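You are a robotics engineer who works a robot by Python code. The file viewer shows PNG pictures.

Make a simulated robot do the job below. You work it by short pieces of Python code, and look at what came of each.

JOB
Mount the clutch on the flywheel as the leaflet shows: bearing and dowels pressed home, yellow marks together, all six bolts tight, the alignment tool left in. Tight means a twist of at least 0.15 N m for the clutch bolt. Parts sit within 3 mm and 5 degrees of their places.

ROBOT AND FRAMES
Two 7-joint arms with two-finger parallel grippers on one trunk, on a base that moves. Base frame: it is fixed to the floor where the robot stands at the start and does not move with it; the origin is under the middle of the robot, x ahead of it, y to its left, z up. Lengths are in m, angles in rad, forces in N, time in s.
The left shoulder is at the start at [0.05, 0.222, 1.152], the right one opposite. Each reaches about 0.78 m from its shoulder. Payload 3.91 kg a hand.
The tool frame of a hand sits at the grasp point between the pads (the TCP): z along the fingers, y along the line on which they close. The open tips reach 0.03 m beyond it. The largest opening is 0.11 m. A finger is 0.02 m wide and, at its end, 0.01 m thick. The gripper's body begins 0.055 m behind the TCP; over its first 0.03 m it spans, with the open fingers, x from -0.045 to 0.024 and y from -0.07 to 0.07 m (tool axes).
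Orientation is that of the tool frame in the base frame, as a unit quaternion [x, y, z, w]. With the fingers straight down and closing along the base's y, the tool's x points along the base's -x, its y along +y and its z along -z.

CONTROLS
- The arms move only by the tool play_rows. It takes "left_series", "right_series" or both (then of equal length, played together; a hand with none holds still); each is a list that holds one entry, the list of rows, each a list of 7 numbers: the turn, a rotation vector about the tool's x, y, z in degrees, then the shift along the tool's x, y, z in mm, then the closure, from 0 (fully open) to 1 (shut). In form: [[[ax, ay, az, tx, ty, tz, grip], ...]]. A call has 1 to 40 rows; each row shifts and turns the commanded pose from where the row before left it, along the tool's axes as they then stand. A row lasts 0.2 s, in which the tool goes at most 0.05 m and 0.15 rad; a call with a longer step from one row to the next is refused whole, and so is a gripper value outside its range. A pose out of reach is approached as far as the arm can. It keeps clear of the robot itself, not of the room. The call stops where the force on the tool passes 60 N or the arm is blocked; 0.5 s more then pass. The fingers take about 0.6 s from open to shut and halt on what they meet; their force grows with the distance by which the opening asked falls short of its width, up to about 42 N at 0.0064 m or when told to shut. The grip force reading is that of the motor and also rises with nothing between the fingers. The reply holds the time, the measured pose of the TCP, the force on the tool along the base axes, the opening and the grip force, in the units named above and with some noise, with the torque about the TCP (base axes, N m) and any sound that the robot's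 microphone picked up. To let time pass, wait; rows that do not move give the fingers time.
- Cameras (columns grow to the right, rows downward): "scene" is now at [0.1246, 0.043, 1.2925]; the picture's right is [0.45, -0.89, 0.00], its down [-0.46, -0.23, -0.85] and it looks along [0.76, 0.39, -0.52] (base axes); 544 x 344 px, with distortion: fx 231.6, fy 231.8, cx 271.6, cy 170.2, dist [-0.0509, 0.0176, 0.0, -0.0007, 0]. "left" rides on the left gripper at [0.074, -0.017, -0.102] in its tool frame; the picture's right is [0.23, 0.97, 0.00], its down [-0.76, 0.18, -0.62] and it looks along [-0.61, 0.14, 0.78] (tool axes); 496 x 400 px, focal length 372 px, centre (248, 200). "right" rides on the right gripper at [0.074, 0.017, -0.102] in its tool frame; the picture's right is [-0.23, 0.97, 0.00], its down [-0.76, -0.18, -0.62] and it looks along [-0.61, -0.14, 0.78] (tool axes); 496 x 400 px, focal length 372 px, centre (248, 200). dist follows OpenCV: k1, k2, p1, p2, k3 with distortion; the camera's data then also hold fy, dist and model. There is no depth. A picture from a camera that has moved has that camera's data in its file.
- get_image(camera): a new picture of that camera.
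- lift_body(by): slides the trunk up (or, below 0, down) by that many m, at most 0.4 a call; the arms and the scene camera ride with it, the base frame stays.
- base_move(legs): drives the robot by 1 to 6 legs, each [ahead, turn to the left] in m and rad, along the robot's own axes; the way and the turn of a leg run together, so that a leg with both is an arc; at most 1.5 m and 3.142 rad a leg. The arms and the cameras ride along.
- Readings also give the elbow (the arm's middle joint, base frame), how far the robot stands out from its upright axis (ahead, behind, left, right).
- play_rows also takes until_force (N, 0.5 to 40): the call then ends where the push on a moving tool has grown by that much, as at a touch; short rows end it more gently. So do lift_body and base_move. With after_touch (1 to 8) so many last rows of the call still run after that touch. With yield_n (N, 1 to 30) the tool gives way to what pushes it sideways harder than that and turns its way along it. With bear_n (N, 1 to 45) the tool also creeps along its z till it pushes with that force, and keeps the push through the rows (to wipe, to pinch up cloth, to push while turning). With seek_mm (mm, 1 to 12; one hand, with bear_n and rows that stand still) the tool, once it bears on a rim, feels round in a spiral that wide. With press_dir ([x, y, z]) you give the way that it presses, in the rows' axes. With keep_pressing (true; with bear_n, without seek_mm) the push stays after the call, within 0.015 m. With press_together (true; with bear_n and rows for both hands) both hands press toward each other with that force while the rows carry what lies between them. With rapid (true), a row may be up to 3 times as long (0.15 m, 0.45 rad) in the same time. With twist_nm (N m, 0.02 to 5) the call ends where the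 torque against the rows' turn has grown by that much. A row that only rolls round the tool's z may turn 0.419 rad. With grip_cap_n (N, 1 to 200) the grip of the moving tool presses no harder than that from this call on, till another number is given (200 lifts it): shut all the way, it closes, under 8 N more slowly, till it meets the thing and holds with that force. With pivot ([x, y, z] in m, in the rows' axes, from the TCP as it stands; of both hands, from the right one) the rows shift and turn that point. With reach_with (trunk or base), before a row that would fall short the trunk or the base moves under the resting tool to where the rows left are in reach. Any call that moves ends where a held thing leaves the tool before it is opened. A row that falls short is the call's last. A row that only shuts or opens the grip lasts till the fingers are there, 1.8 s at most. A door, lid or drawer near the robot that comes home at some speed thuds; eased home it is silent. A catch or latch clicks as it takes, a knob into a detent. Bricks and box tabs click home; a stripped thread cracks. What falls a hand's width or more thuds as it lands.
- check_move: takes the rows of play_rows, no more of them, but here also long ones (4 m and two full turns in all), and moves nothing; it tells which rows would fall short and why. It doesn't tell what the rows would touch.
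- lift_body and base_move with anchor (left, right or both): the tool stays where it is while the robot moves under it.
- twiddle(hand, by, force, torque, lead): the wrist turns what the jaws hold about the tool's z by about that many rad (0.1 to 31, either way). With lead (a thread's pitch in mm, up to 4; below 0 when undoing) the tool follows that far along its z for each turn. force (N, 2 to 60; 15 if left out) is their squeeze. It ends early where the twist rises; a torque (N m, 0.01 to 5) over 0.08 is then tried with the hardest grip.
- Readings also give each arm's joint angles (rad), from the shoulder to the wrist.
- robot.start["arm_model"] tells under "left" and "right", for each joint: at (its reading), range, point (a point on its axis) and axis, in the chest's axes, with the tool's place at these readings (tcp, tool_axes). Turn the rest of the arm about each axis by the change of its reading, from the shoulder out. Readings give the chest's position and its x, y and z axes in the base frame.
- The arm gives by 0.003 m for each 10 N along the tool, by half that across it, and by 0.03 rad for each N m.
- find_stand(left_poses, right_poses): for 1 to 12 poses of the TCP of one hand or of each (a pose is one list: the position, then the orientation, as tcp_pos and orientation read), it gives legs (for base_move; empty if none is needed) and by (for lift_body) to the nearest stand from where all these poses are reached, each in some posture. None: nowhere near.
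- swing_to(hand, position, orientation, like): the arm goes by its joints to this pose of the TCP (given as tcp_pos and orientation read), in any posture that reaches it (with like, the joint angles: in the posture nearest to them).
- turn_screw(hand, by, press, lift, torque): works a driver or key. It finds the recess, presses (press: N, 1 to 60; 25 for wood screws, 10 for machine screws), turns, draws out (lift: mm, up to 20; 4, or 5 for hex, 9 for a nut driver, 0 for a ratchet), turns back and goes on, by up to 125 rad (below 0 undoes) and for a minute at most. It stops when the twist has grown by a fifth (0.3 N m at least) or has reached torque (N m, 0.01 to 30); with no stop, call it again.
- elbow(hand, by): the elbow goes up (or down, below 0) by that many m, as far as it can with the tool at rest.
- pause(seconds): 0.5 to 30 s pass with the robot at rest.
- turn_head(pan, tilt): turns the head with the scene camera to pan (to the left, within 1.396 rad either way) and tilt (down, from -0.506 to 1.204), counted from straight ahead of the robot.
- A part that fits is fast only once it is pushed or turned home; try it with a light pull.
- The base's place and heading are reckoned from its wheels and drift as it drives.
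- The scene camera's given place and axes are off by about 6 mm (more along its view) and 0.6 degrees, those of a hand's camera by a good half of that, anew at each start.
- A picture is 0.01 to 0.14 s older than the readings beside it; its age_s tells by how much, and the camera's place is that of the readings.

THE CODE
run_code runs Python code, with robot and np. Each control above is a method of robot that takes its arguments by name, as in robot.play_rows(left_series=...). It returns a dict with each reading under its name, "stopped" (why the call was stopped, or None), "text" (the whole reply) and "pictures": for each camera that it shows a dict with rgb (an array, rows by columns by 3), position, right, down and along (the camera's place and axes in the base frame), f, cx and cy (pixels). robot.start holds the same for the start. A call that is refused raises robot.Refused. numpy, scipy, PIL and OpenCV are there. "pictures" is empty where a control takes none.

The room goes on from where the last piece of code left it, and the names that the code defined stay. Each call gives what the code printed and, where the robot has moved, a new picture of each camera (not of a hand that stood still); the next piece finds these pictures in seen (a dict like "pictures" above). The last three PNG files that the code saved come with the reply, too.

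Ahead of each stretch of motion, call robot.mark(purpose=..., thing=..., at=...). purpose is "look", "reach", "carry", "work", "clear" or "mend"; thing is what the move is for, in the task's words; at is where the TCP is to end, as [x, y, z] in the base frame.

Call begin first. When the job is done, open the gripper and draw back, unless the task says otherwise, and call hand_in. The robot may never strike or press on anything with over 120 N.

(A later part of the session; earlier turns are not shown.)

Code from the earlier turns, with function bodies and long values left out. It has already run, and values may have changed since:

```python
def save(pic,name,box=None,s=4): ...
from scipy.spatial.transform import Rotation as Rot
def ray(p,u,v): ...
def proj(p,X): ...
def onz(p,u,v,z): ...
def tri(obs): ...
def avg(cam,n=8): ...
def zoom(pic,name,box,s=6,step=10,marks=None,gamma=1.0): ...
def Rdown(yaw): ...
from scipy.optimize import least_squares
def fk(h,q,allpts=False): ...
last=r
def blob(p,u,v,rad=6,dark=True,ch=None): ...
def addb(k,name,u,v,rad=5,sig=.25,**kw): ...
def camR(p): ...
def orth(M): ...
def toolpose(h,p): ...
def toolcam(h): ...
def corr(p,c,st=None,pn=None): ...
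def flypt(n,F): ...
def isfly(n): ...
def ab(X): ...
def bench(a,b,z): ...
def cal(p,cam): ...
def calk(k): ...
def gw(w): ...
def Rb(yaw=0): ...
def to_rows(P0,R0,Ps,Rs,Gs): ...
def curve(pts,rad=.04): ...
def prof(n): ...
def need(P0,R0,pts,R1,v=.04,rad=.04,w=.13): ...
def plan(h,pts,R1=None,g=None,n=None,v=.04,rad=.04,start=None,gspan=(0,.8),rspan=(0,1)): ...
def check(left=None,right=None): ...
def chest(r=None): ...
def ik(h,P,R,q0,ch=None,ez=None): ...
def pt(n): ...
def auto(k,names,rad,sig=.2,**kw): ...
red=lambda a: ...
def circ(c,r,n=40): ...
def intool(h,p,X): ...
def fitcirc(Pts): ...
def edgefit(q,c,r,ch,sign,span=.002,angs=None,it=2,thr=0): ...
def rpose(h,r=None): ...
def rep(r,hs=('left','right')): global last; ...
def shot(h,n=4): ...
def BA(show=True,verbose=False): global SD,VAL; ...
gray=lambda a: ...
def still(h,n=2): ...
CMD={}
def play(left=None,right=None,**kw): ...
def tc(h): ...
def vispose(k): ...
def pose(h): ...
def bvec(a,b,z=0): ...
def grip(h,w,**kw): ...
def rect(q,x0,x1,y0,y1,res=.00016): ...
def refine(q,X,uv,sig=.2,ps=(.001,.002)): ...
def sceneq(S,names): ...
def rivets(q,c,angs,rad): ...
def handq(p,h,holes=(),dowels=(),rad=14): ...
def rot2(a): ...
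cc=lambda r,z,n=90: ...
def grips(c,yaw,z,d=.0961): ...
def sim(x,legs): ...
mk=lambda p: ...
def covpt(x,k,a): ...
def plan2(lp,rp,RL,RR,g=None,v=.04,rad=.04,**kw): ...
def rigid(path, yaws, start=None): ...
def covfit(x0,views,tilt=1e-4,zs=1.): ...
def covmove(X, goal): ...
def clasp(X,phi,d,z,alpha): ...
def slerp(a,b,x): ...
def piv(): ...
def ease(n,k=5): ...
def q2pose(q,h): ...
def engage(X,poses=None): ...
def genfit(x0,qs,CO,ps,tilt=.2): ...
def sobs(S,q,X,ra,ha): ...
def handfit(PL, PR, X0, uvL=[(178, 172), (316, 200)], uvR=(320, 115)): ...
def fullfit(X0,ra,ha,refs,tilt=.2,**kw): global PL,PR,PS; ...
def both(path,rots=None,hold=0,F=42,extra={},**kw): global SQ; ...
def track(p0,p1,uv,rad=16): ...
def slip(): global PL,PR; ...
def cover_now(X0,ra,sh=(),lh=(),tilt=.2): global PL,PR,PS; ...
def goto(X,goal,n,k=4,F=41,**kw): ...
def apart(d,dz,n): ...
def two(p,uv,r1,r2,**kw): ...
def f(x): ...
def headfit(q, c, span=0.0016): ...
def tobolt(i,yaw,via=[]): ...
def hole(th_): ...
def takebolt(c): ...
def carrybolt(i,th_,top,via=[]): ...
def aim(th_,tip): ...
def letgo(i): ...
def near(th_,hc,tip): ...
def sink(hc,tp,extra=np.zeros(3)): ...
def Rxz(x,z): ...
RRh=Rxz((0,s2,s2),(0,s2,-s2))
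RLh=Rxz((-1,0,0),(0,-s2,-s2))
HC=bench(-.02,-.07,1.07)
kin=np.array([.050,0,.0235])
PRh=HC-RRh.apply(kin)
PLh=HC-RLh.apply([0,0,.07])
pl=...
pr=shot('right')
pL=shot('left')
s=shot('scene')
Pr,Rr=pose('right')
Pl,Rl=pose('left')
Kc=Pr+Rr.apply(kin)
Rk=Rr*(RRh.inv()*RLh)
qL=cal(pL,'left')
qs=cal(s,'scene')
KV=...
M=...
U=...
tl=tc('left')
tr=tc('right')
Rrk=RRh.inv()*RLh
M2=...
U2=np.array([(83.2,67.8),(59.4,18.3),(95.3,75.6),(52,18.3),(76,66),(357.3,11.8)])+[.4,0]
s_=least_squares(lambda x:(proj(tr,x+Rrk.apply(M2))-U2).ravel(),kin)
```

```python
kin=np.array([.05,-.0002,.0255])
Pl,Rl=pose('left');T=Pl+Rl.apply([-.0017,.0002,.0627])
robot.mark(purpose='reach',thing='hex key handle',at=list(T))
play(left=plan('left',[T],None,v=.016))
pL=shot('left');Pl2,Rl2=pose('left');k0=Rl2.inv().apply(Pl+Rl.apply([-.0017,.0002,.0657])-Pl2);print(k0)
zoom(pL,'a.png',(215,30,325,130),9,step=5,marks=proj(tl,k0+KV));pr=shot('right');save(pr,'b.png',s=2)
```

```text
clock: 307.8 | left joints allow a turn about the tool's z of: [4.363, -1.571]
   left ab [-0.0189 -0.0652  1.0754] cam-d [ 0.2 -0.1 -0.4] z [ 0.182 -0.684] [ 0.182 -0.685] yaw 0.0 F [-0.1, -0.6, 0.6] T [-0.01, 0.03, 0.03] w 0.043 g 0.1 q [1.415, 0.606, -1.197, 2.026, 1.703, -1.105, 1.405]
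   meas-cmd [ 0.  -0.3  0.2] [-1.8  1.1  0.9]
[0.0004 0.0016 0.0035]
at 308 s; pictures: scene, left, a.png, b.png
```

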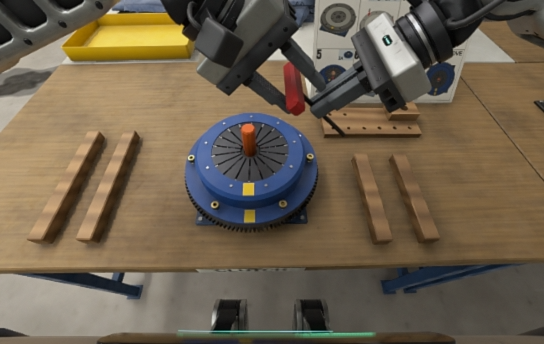

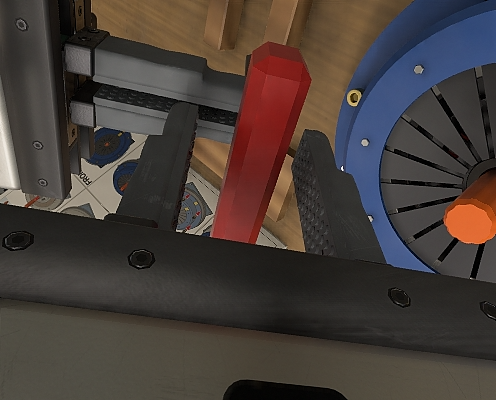

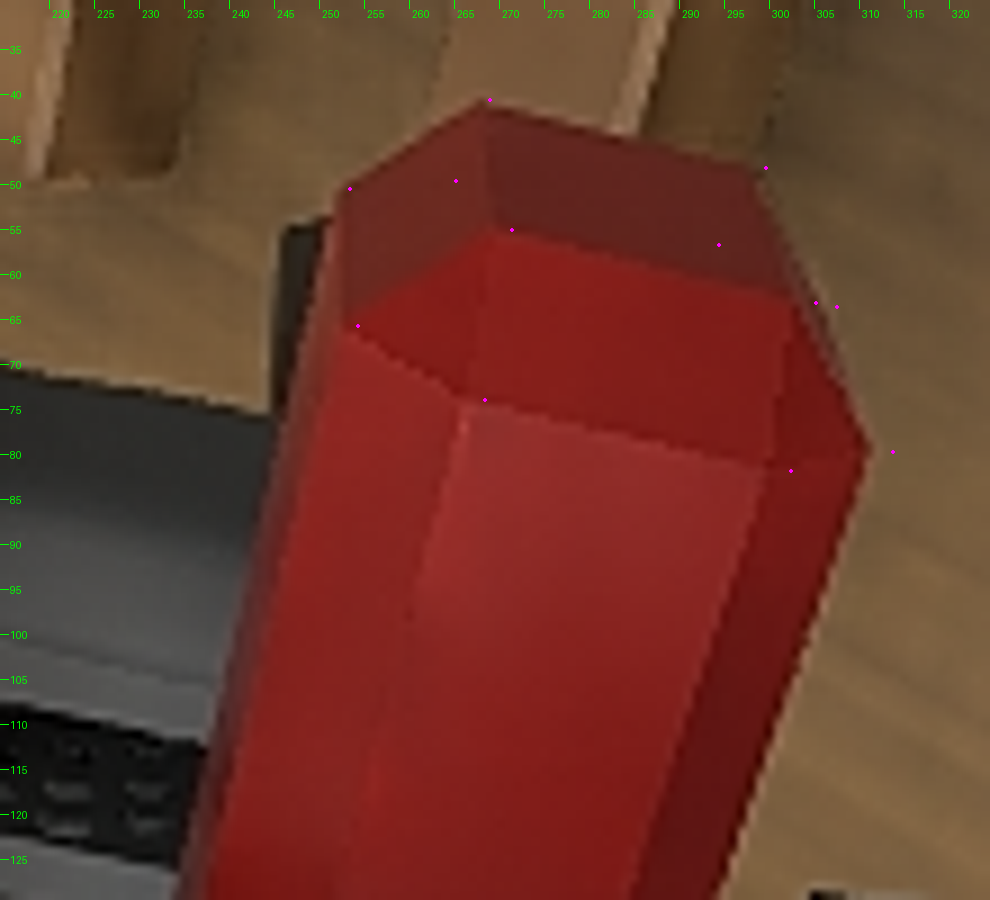

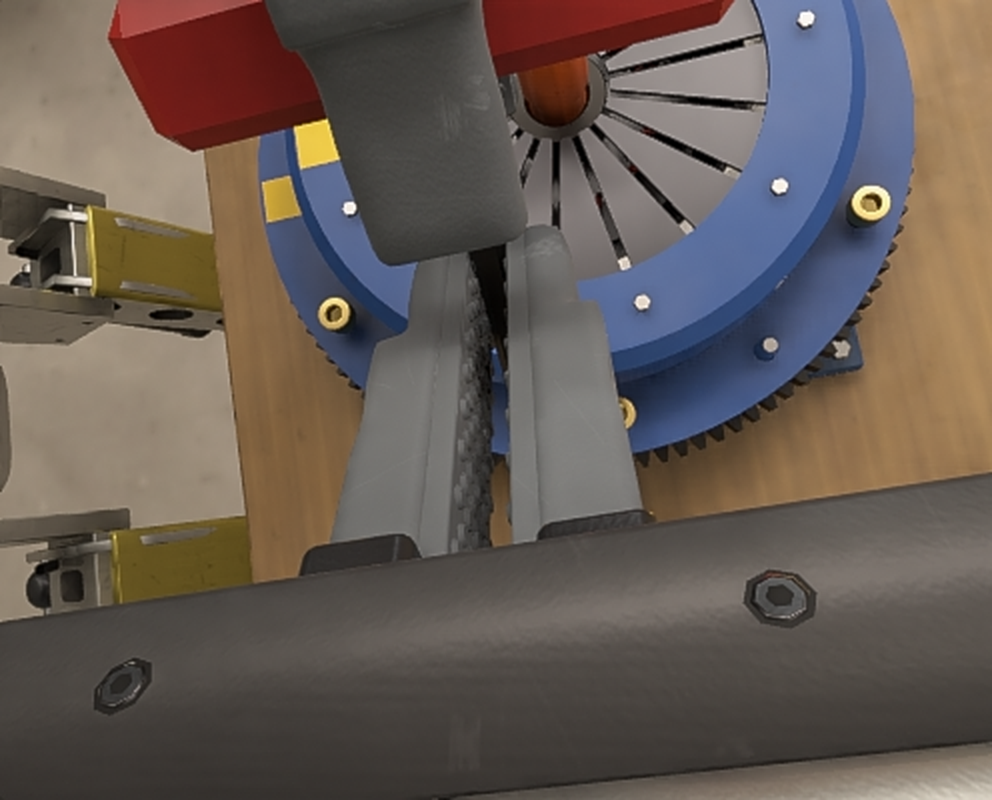

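```python
r=grip('left',0,grip_cap_n=200);rep(r,('right',))
assert .014<r['left_gripper_width']<.02 and r['left_grasp_force']>35
HO=dict(left=pose('left'),right=pose('right'))
robot.mark(purpose='clear',thing='hex key shaft',at=list(pose('right')[0]))
r=grip('right',.03);rep(r,('left',))
pL=shot('left');zoom(pL,'a.png',(215,30,325,130),9,step=5,marks=proj(tl,np.array([0,0,.0035])+KV));pr=shot('right');save(pr,'b.png',s=2);s=shot('scene');zoom(s,'c.png',(250,30,380,145),8)
```

```text
clock: 308.4 | left_mean force: [0.19, 0.21, -0.11] | left joints allow a turn about the tool's z of: [4.363, -1.571]
   left ab [-0.019  -0.065   1.0752] cam-d [ 0.2 -0.1 -0.4] z [ 0.182 -0.683] [ 0.182 -0.684] yaw 0.0 F [-0.1, 0.5, -0.5] T [0.1, 0.0, 0.01] w 0.0174 g 41.7 q [1.415, 0.606, -1.197, 2.026, 1.703, -1.107, 1.405]
   meas-cmd [ 0.  -0.1  0. ] [-0.2  1.7  1.1]
clock: 308.4 | right_mean force: [-0.06, -0.63, -0.53] | left joints allow a turn about the tool's z of: [4.363, -1.571]
   right ab [-0.0194 -0.122   1.0537] cam-d [-0.1 -0.3  0.1] z [-0.181  0.686] [-0.181  0.688] yaw -85.0 F [0.6, -0.6, -0.7] T [-0.08, 0.02, -0.01] w 0.0054 g 42.0 q [1.393, 0.976, -1.239, 2.094, -1.183, 1.082, -0.541]
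clock: 309.0 | right_mean force: [0.09, -0.33, -0.17] | right joints allow a turn about the tool's z of: [3.665, -2.443]
   right ab [-0.0194 -0.122   1.0538] cam-d [-0.1 -0.3  0.1] z [-0.181  0.686] [-0.181  0.688] yaw -85.0 F [-1.4, 0.3, 0.3] T [-0.01, 0.0, 0.0] w 0.0298 g 0.0 q [1.393, 0.976, -1.239, 2.094, -1.185, 1.082, -0.541]
   meas-cmd [ 0.9  0.  -1. ] [-3.4 -1.7  1.4]
clock: 309.0 | left_mean force: [0.11, 0.2, -0.01] | right joints allow a turn about the tool's z of: [3.665, -2.443]
   left ab [-0.0191 -0.0654  1.0753] cam-d [ 0.2 -0.2 -0.4] z [ 0.182 -0.684] [ 0.182 -0.685] yaw -0.1 F [-0.3, -0.1, -0.3] T [0.03, 0.01, 0.01] w 0.0173 g 41.8 q [1.415, 0.606, -1.197, 2.026, 1.703, -1.105, 1.405]
at 309 s; pictures: scene, right, left, a.png, b.png, c.png
```

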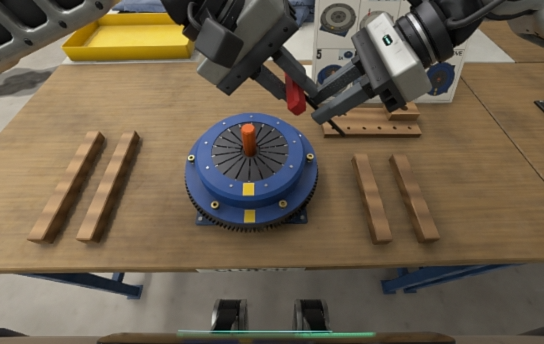

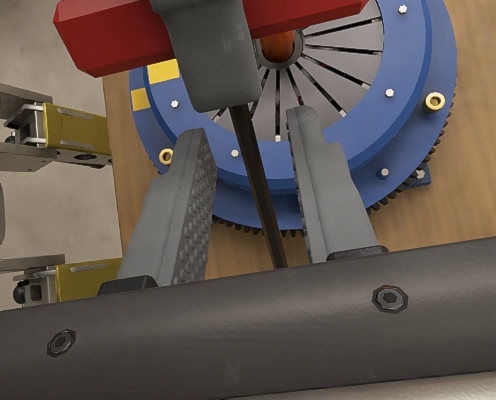

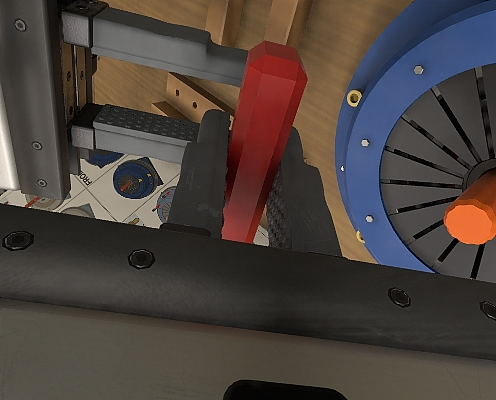

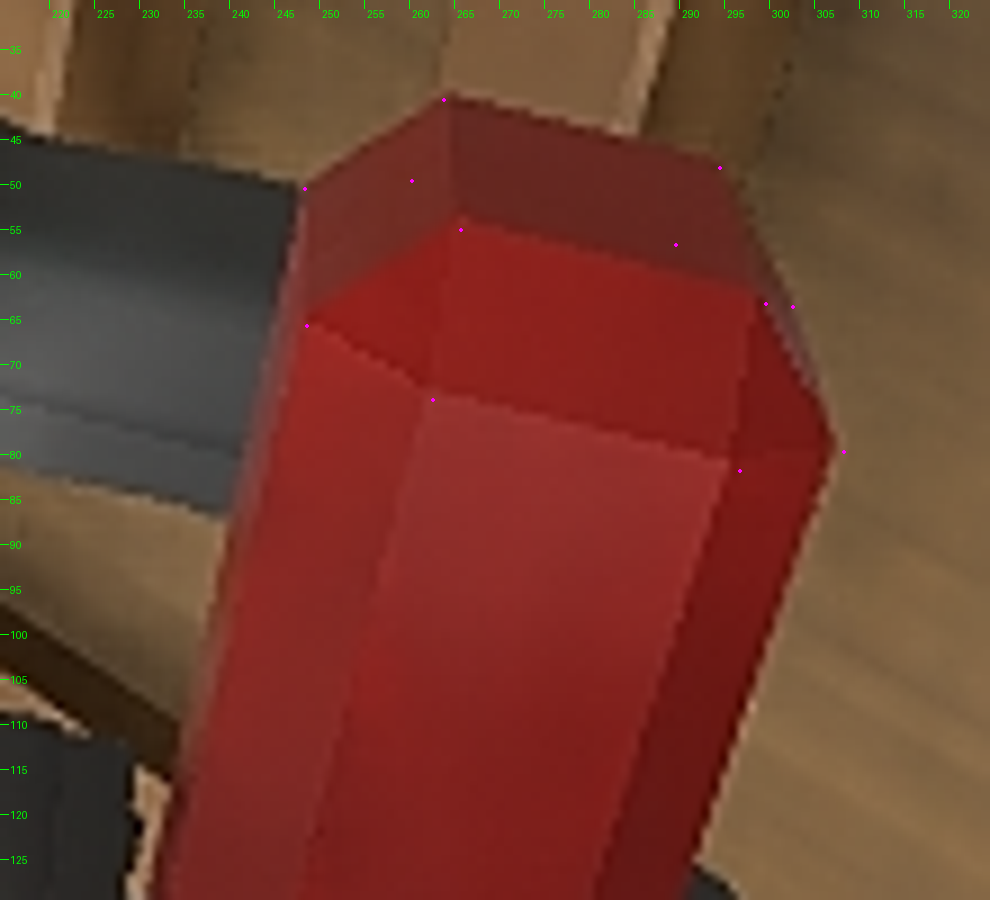

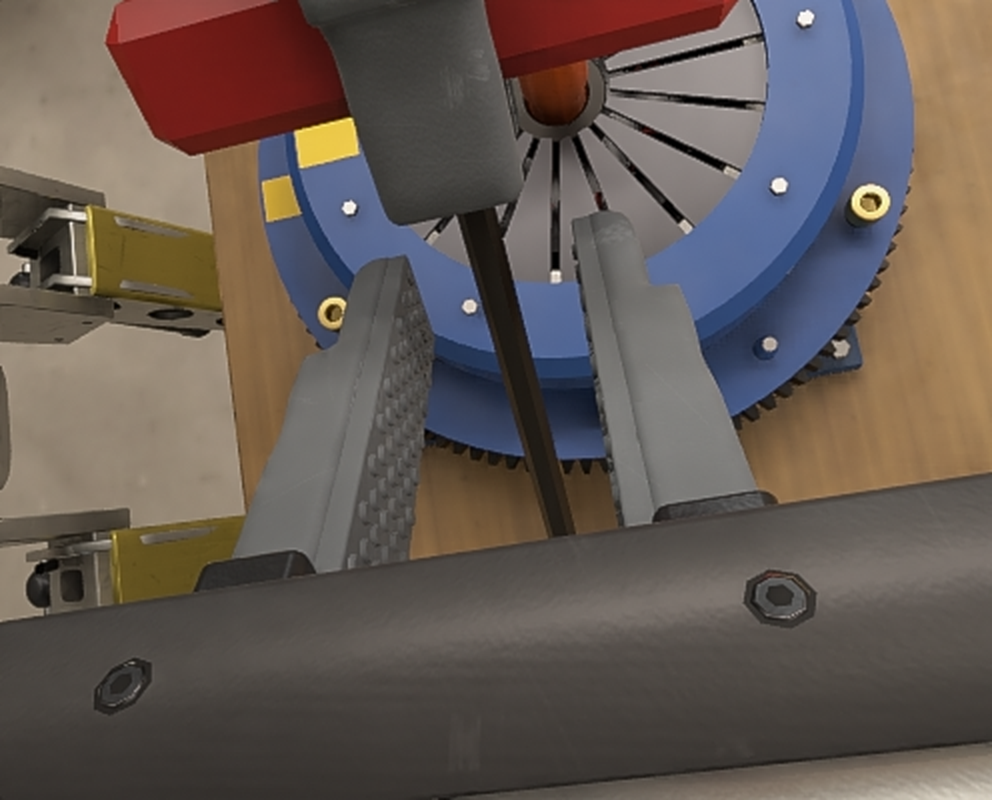

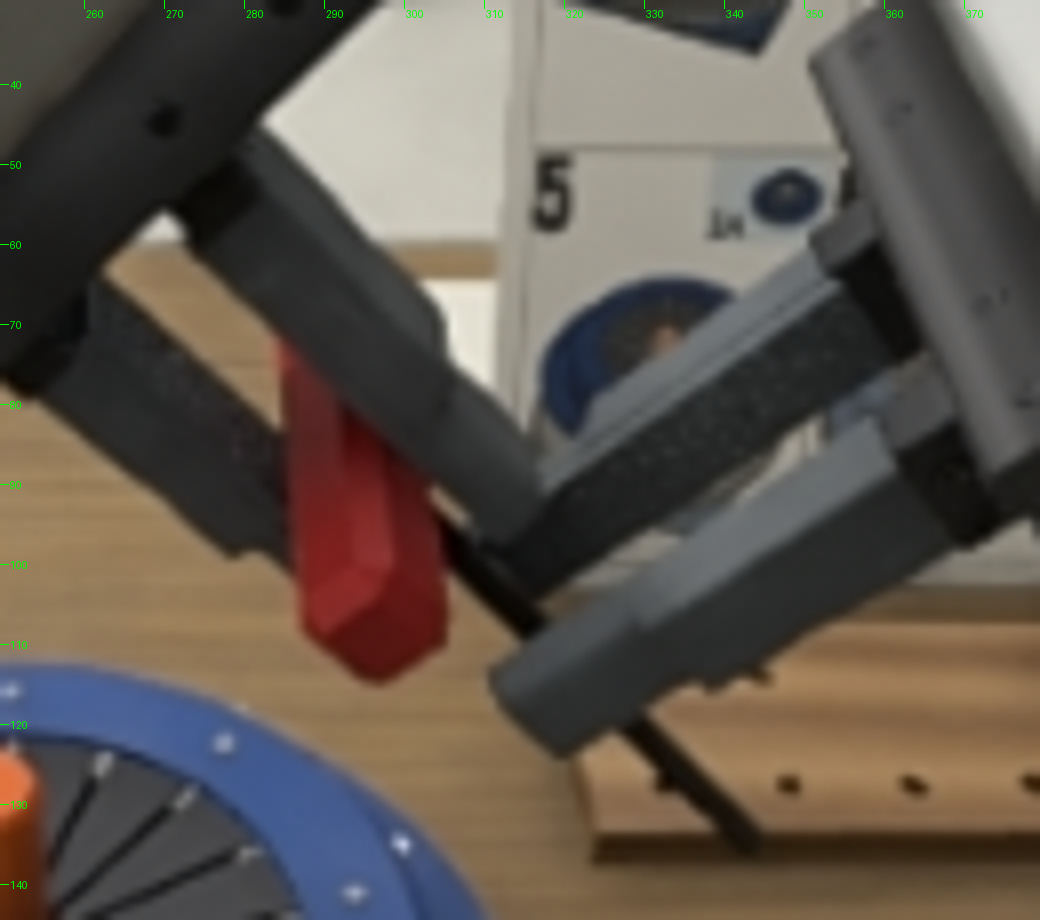

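```python
KT=np.array([0,0,.1325]);ZH=.8975
def hull(h,w):
    sg=1 if h=='right' else -1
    g=lambda xs,ys,zs:[[x,y,z] for x in xs for y in ys for z in zs]
    return np.array(g((-.013,.013),(-w/2-.016,-w/2,w/2,w/2+.016),np.linspace(-.055,.03,7))+g(np.linspace(-.045,.024,4),np.linspace(-.07,.07,8),(-.055,-.08,-.11))+g((.055,.075,.098),(sg*.017-.02,sg*.017,sg*.017+.02),(-.085,-.11,-.135))+g((-.045,0,.045),(-.045,0,.045),(-.15,-.19,-.24)))
KEYP=np.array([[0,0,z] for z in np.linspace(0,.1325,14)]+[[x,0,.0035] for x in np.linspace(-.045,.045,7)])
def walk(h,rows):
    P,R=pose(h);o=[]
    for w in rows: P=P+R.apply(np.array(w[3:6])/1000);R=R*Rot.from_rotvec(np.radians(w[:3]));o.append((P,R,.11*(1-w[6])))
    return o
from scipy.spatial.distance import cdist
def gaps(pl):
    print([int(1000*cdist(a[0]+a[1].apply(np.r_[hull('left',max(a[2],.018)),KEYP]),b[0]+b[1].apply(hull('right',b[2]))).min()) for a,b in zip(walk('left',pl['left']),walk('right',pl['right']))])
ti=np.radians(76);RRp=Rxz((0,np.cos(ti),np.sin(ti)),(-.12,np.sin(ti),-np.cos(ti)));PRp=bench(.07,-.285,1.005)
print(ik('right',PRp,RRp,np.array(last['right_joint angles'])))
print({t:proj(tr,RRp.inv().apply(hole(t)+[0,0,.013]-PRp)).round() for t in(-150,-90,-30,30)})
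Pr,Rr=pose('right');T=np.r_[hole(-90)[:2],ZH+.011]-Rb(0).apply(KT)
pl=dict(right=plan('right',[Pr+Rr.apply([0,0,-.06]),PRp],RRp,n=15,rad=.04,rspan=(.25,1),g=gw(.075),gspan=(.1,.9)),left=still('left',6)+plan('left',[T+[0,0,.032],T],Rb(0),n=14,rad=.02,rspan=(0,.75)))
pl['right']+=[[0,0,0,0,0,0,gw(.075)]]*5
gaps(pl);check(**pl);print(np.array([ab(P+R.apply(KT)) for P,R,w in walk('left',pl['left'])])[6:])
```

```text
(array([ 0.8784,  0.9279, -0.7881,  1.2584, -0.6769,  1.566 , -1.4842]), np.float64(4.3731220019209895e-07), array([ 0.2051, -0.4519, -0.1103]))
{-150: array([125.,  94.]), -90: array([212., 118.]), -30: array([328.,  56.]), 30: array([320.,  -7.])}
[12, 12, 12, 23, 39, 54, 61, 67, 76, 88, 100, 110, 118, 121, 120, 118, 117, 114, 111, 110]
every row is in reach
[[-0.0187 -0.1588  0.98  ]
 [-0.0173 -0.1576  0.9753]
 [-0.0152 -0.155   0.9683]
 [-0.0126 -0.1514  0.9611]
 [-0.0101 -0.1472  0.9549]
 [-0.0076 -0.1425  0.9497]
 [-0.0051 -0.1374  0.9453]
 [-0.0027 -0.1316  0.9404]
 [-0.0009 -0.1243  0.9342]
 [-0.0001 -0.1165  0.9271]
 [ 0.     -0.1167  0.92  ]
 [ 0.     -0.1167  0.9138]
 [ 0.     -0.1167  0.9099]
 [ 0.     -0.1167  0.9085]]
at 309 s; pictures: scene
```

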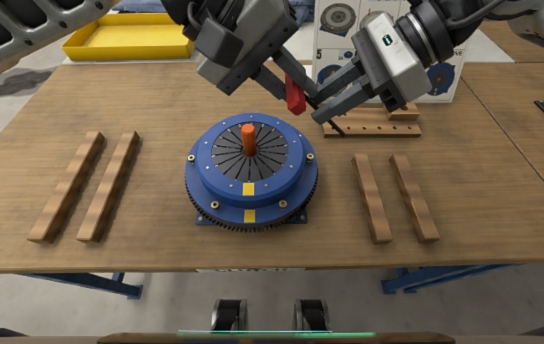

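```python
ti=np.radians(83);RRp=Rxz((0,np.cos(ti),np.sin(ti)),(-.14,np.sin(ti),-np.cos(ti)));PRp=bench(.085,-.285,1.01)
print({t:proj(tr,RRp.inv().apply(hole(t)+[0,0,.013]-PRp)).round() for t in(-150,-90,-30,30)})
pl=dict(right=plan('right',[Pr+Rr.apply([0,0,-.06]),PRp],RRp,n=16,rad=.04,rspan=(.25,1),g=gw(.085),gspan=(.1,.9)),left=still('left',6)+plan('left',[T+[0,0,.032],T],Rb(0),n=14,rad=.02,rspan=(0,.75)))
pl['right']+=[[0,0,0,0,0,0,gw(.085)]]*4
gaps(pl);check(**pl)
robot.mark(purpose='carry',thing='hex key to the first clutch bolt',at=list(T))
play(**pl)
def view(t,cams=('right','scene'),zh=None):
    P,R=pose('left');tp=P+R.apply(KT);H_=np.r_[hole(t)[:2],zh or ZH];o={};print('tip',ab(tp),'bolt',ab(H_))
    for cam,nm in zip(cams,'abc'):
        p=shot(cam,6);q=cal(p,cam);o[cam]=q;u,v=proj(q,H_+[0,0,.003]);w={'scene':20,'right':32,'left':50}[cam]
        zoom(p,nm+'.png',(u-w,v-w,u+w,v+w),400//w,step=5,gamma=.7,marks=proj(q,np.r_[circ(H_,.0063,12),[tp,tp-R.apply([0,0,.01])]]))
    return o
V=view(-90,('right','scene','left'))
```

```text
{-150: array([129., 128.]), -90: array([207., 151.]), -30: array([320.,  98.]), 30: array([318.,  43.])}
[12, 12, 12, 21, 36, 50, 60, 67, 75, 82, 90, 98, 107, 115, 119, 119, 114, 109, 106, 105]
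every row is in reach
clock: 313.5 | left joints allow a turn about the tool's z of: [4.363, -1.571] | right joints allow a turn about the tool's z of: [5.061, -1.571]
   left ab [ 0.0011 -0.1164  1.0411] cam-d [-0.2  0.   0. ] z [-0.     0.004] [-0.     0.004] yaw 0.4 F [0.8, 0.6, -0.3] T [-0.05, 0.04, 0.0] w 0.0173 g 42.0 q [1.737, 0.017, -1.499, 1.47, 1.726, -1.663, 1.489]
   right ab [ 0.0846 -0.2846  1.0092] cam-d [-0.1  0.3 -0.5] z [-0.386  0.914] [-0.386  0.914] yaw -67.1 F [0.7, 0.4, 0.1] T [-0.02, -0.01, 0.01] w 0.0836 g 0.2 q [1.04, 0.915, -1.07, 1.114, -0.435, 1.583, -1.635]
   meas-cmd [ 1.  -0.3  0.4] [2.4 0.1 6.3]
   meas-cmd [-0.4  0.4 -0.8] [-2.3  0.6 -2.4]
tip [ 0.0012 -0.1159  0.9086] bolt [ 0.     -0.1167  0.8975]
at 313 s; pictures: scene, right, left, a.png, b.png, c.png
```

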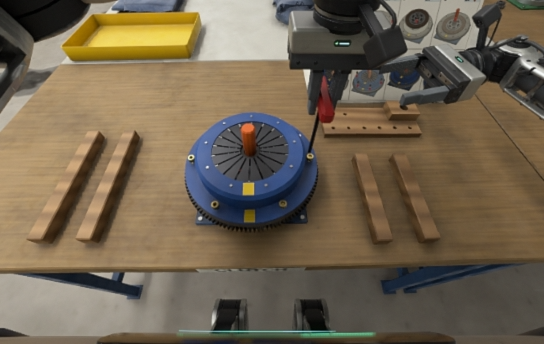

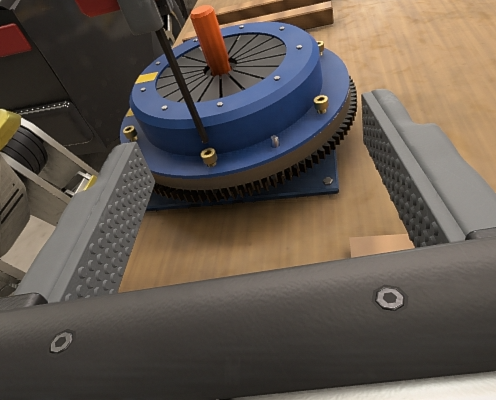

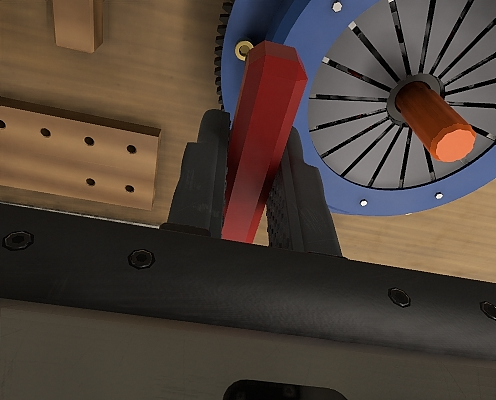

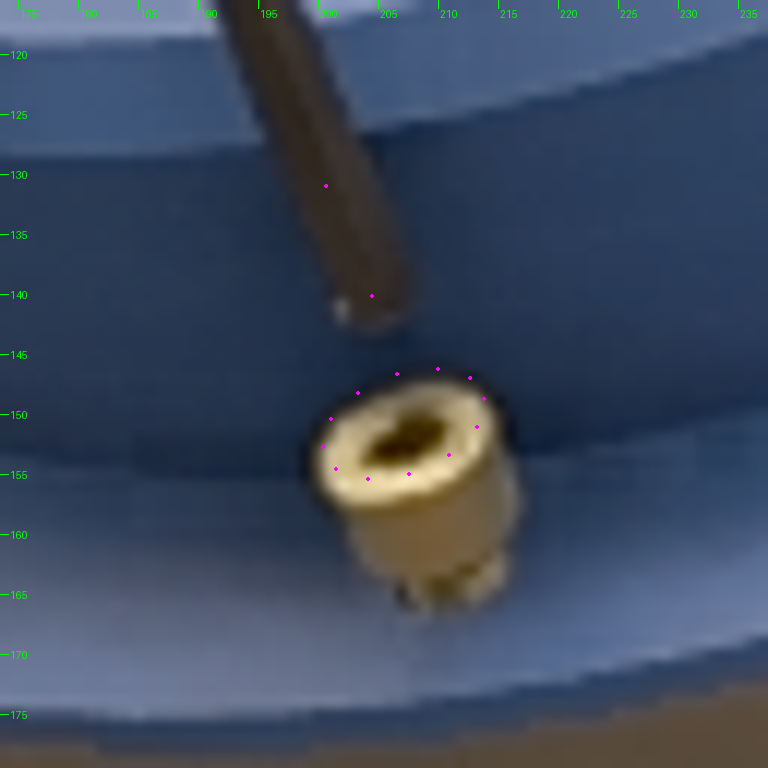

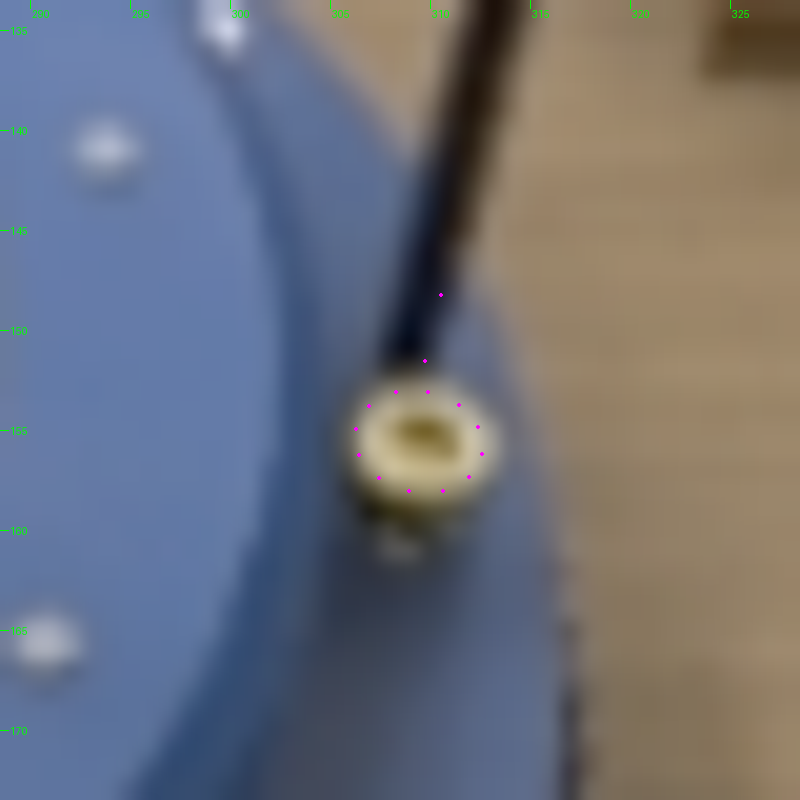

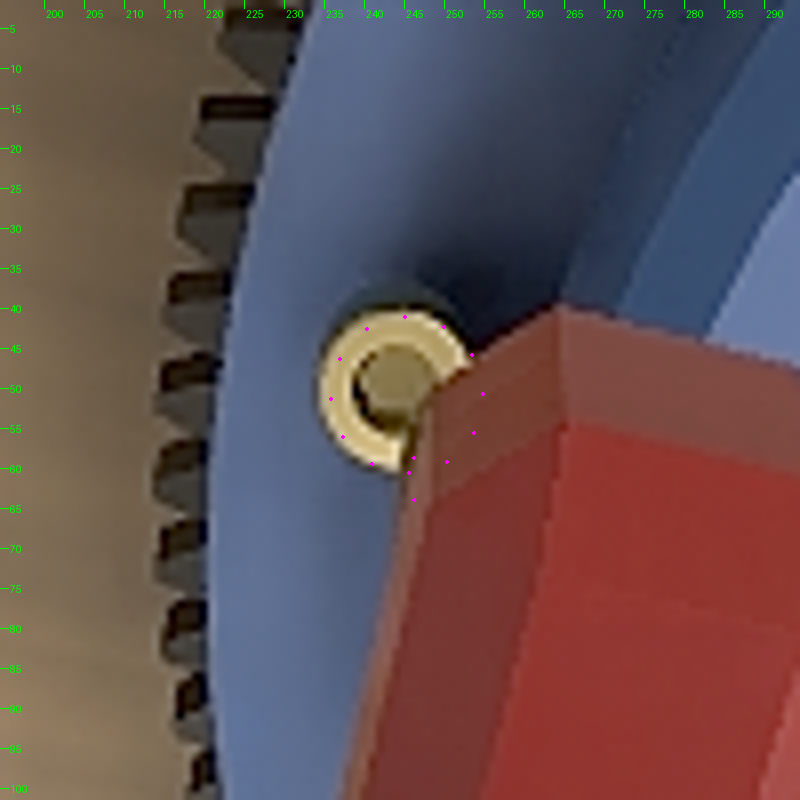

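```python
B,e=tri([(V['right'],207.2,152.2),(V['scene'],309.7,155.6)]);print(ab(B),e)
Tp,e=tri([(V['right'],204.4,140.7),(V['scene'],308.8,151.4)]);print(ab(Tp),e,ab(Tp)-ab(B))
P,R=pose('left');Bl=onz(V['left'],244,50.1,.897);print(ab(Bl),R.inv().apply(Bl-P),'tip in tool',R.inv().apply(Bl+Tp-B-P))
X,e=tri([(V['right'],207.2,152.2),(V['left'],244,50.1)]);print(ab(X),e)
zoom(V['right'],'a.png',(100,0,360,200),4,step=20,gamma=.7,marks=proj(V['right'],P+R.apply(KEYP[:14])))
zoom(V['scene'],'b.png',(290,70,350,170),9,gamma=.7,marks=proj(V['scene'],P+R.apply(np.r_[KEYP[:14],KV+[0,0,.0035]])))
V0=V
```

```text
[ 0.0002 -0.1175  0.8968] [0.27, 0.27]
[ 0.0012 -0.1146  0.908 ] [0.88, 0.88] [0.001  0.0029 0.0112]
[-0.0002 -0.1177  0.897 ] [ 0.0015 -0.0019  0.1441] tip in tool [0.0004 0.001  0.1329]
[-0.0001 -0.1176  0.8966] [0.06, 0.06]
at 313 s; pictures: a.png, b.png
```

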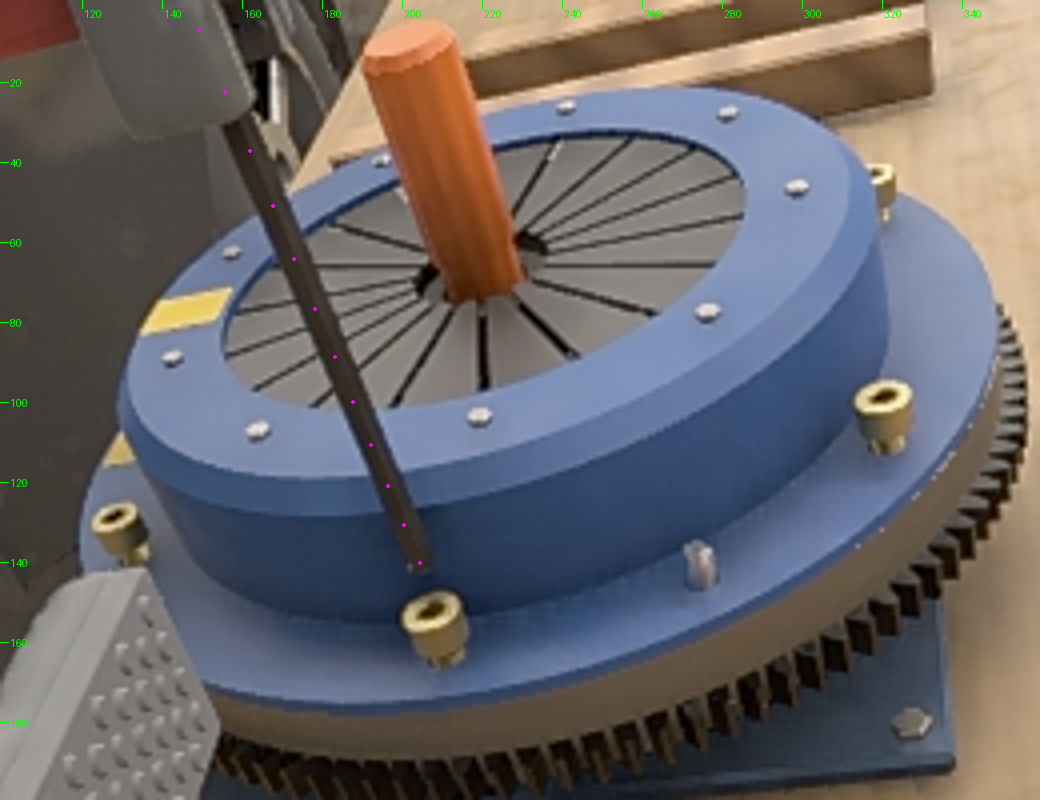

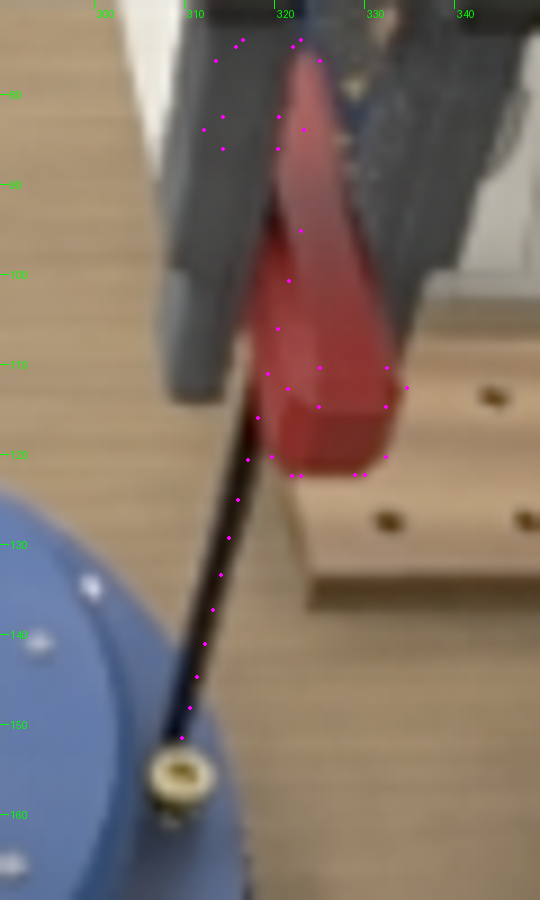

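```python
KT=np.array([.0003,.0007,.1328]);ZH=.8967
def over(Bx,h=.005):
    P,R=pose('left');R1=Rb(np.degrees((R*Rb().inv()).as_rotvec())[2]);T=np.r_[Bx[:2],ZH+h]-R1.apply(KT);play(left=plan('left',[T],R1,v=.004))
over(Bl)
V=view(-90,('right','scene','left'))
```

```text
clock: 314.3 | left joints allow a turn about the tool's z of: [4.363, -1.571]
   left ab [-0.0014 -0.1175  1.0344] cam-d [-0.4 -0.2  0.3] z [ 0.001 -0.008] [ 0.001 -0.007] yaw 0.3 F [-0.6, 0.8, 0.7] T [0.01, 0.02, -0.01] w 0.0173 g 41.4 q [1.723, 0.021, -1.504, 1.485, 1.716, -1.646, 1.497]
   meas-cmd [-0.4  0.7  0.3] [-5.2 -1.1  5.5]
tip [-0.0018 -0.1178  0.9016] bolt [ 0.     -0.1167  0.8967]
at 314 s; pictures: scene, left, a.png, b.png, c.png
```

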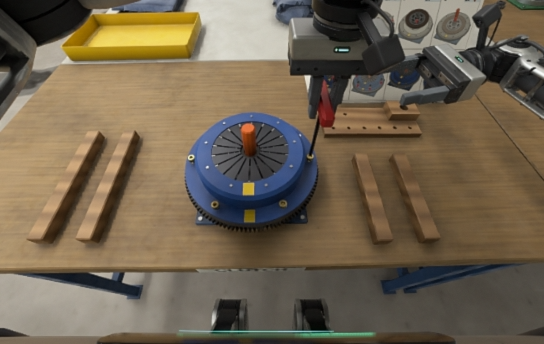

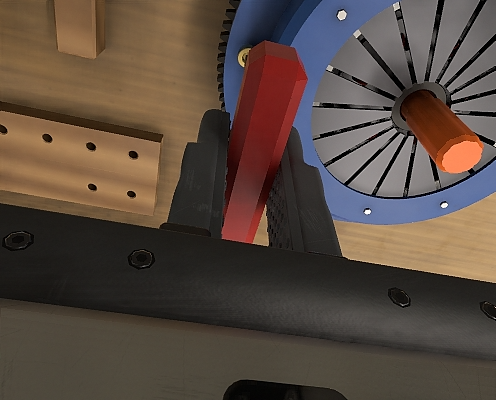

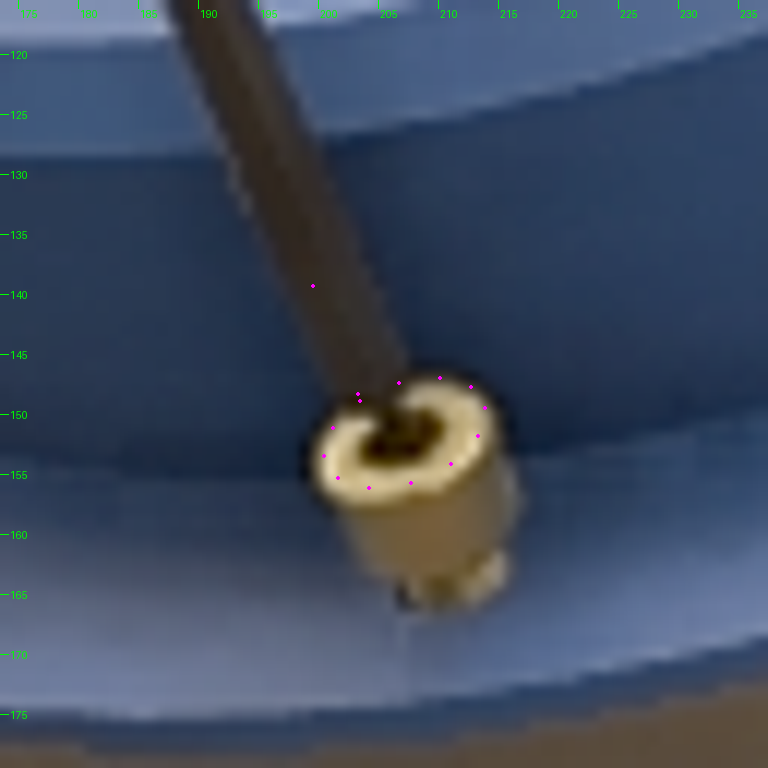

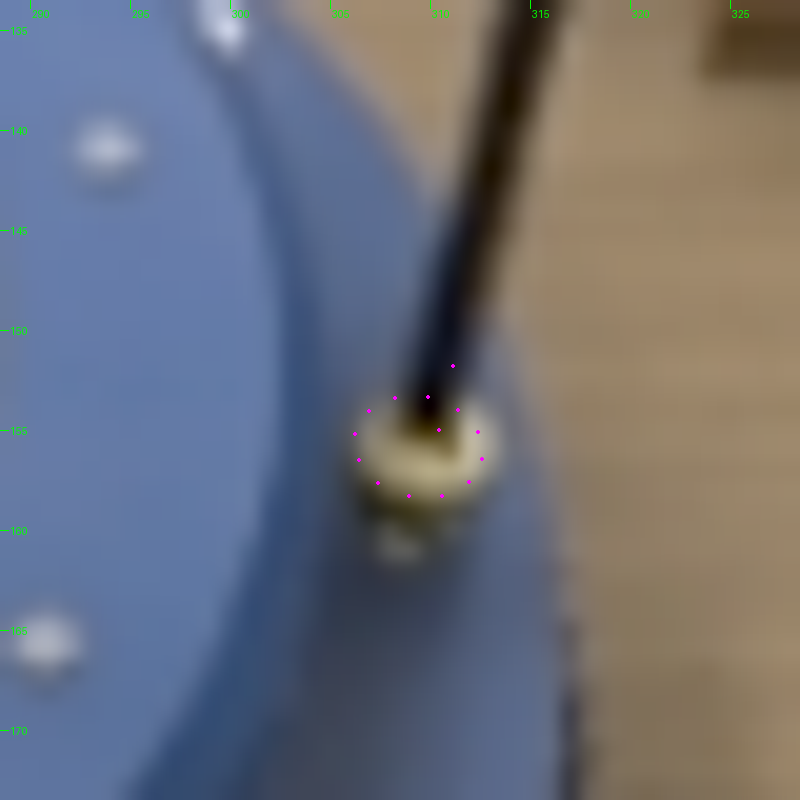

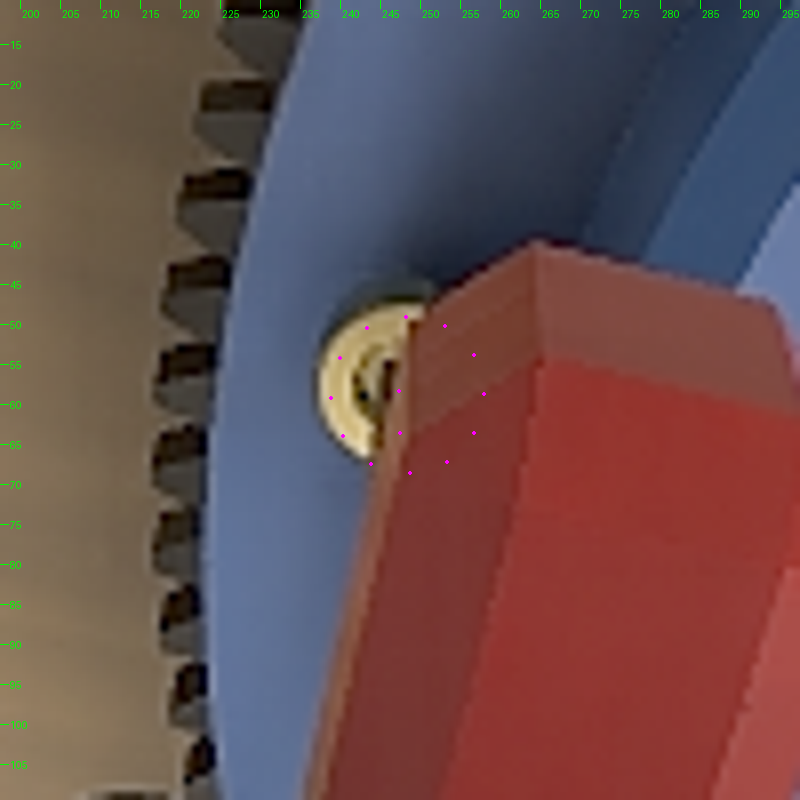

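```python
def screw(name,by=45,tq=.35):
    P,R=pose('left');robot.mark(purpose='work',thing=name,at=list(P-[0,0,.012]))
    r=robot.turn_screw(hand='left',by=by,press=10,lift=5,torque=tq);rep(r,('left',));CMD['left']=pose('left');return r
r=screw('clutch bolt (right)')
V=view(-90,('right','scene','left'),zh=.8926)
```

```text
clock: 376.0 | turned: 13.893
   left ab [-0.0001 -0.1169  1.0308] cam-d [ 0.8  0.6 -0.4] z [0.006 0.004] [0.005 0.005] yaw 147.6 F [0.2, 0.0, -0.1] T [-0.01, 0.01, 0.02] w 0.0173 g 42.0 q [1.581, -0.002, -1.361, 1.482, 1.557, -1.784, -2.206]
tip [ 0.0007 -0.1173  0.898 ] bolt [ 0.     -0.1167  0.8926]
at 376 s; pictures: scene, left, a.png, b.png, c.png
```

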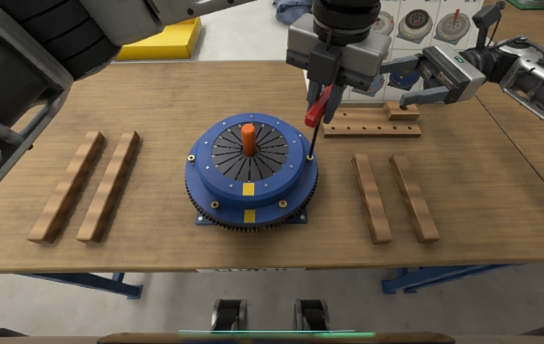

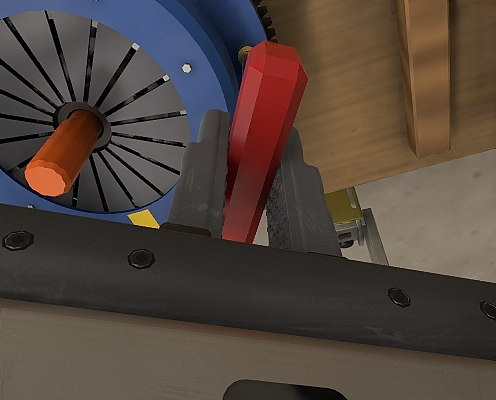

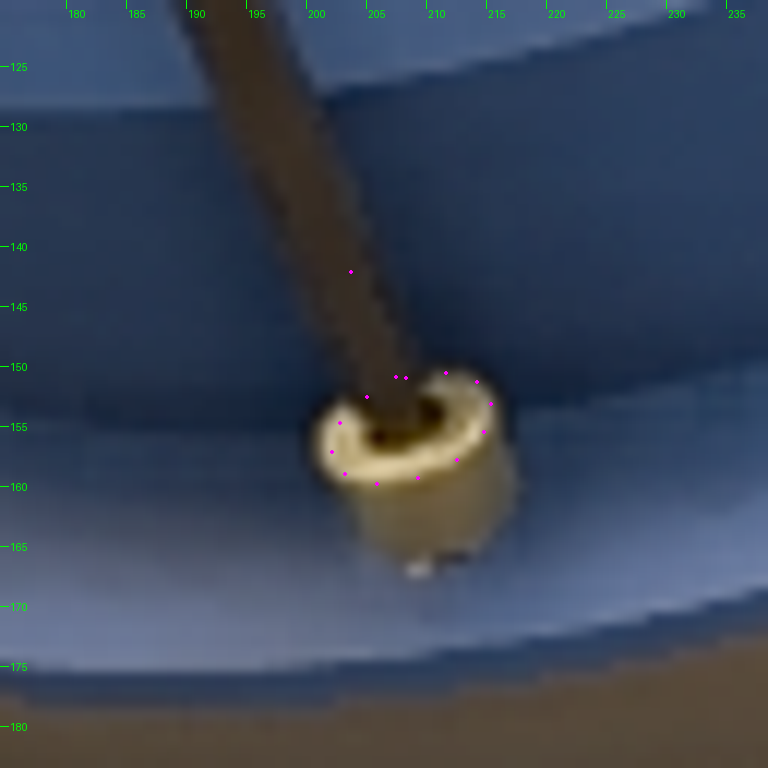

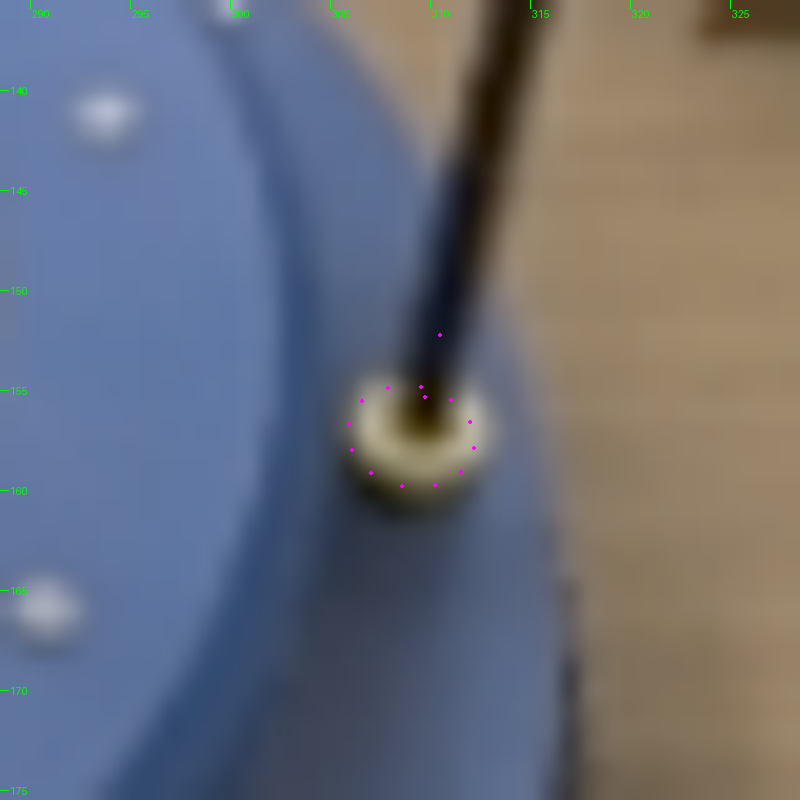

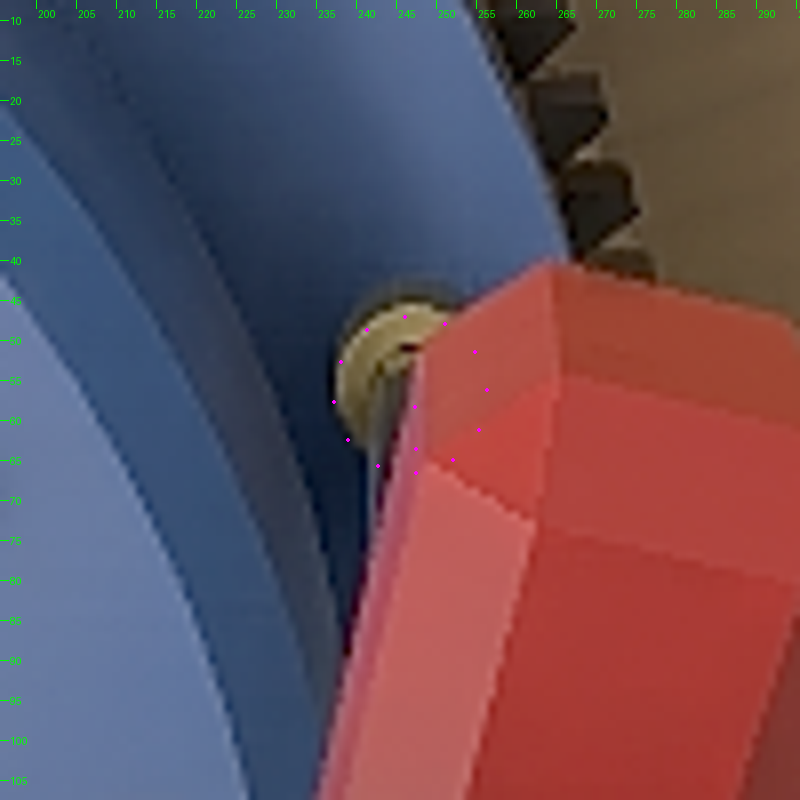

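```python
print(r['stopped'],r['text'].split('\n')[-3:])
KT=np.array([.0003,0,.1332])
def rewind(Bx,zh,q7=2.6,h=.005):
    P,R=pose('left');d=q7-last['left_joint angles'][6];y0=np.degrees((R*Rb().inv()).as_rotvec())[2];lean=(R*Rb(y0).inv()).as_rotvec()
    t0=P+R.apply(KT);t1=np.r_[Bx[:2],zh+h];n=max(4,int(abs(d)/.27)+1);t=prof(n);t1_=np.clip(t*6,0,1)
    Rs=[Rot.from_rotvec(lean*(1-x))*Rb(y0+np.degrees(d)*x) for x in t];Ps=[t0+(t1-t0)*s_-R_.apply(KT) for s_,R_ in zip(t1_,Rs)]
    rows=to_rows(P,R,Ps,Rs,[1]*n);return rows
rows=rewind(Bl,.894);print(np.array(rows).round(2))
try: check(left=rows)
except Exception as e: print(e)
```

```text
None ['chest axes: [[0.9705, 0.2411, -0.0001], [-0.2411, 0.9705, 0.0001], [0.0001, 0.0, 1.0]]', 'head pan, tilt: [0.0, 0.981]', 'turned: 13.893']
[[ -0.    -0.    -3.62  -0.04   0.13  -0.11   1.  ]
 [ -0.01  -0.01  -9.66  -0.12   0.33  -0.3    1.  ]
 [ -0.01  -0.02 -15.7   -0.26   0.5   -0.49   1.  ]
 [ -0.01  -0.03 -18.12  -0.38   0.45  -0.53   1.  ]
 [  0.    -0.03 -18.12   0.08   0.09  -0.     1.  ]
 [  0.01  -0.02 -18.12   0.07   0.11  -0.     1.  ]
 [  0.02  -0.02 -18.12   0.07   0.13  -0.     1.  ]
 [  0.02  -0.01 -18.12   0.05   0.14  -0.     1.  ]
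 [  0.03  -0.01 -18.12   0.04   0.15   0.     1.  ]
 [  0.03   0.   -18.12   0.02   0.15   0.     1.  ]
 [  0.02   0.01 -18.12  -0.     0.15   0.     1.  ]
 [  0.02   0.02 -18.12  -0.02   0.14   0.     1.  ]
 [  0.01   0.02 -18.12  -0.03   0.13   0.     1.  ]
 [  0.01   0.03 -18.12  -0.04   0.12   0.     1.  ]
 [ -0.     0.03 -18.12  -0.05   0.1    0.     1.  ]
 [ -0.01   0.02 -15.7   -0.04   0.07   0.     1.  ]
 [ -0.01   0.01  -9.66  -0.02   0.03   0.     1.  ]
 [ -0.     0.    -3.62  -0.01   0.01   0.     1.  ]]
every row is in reach
at 376 s; pictures: scene
```

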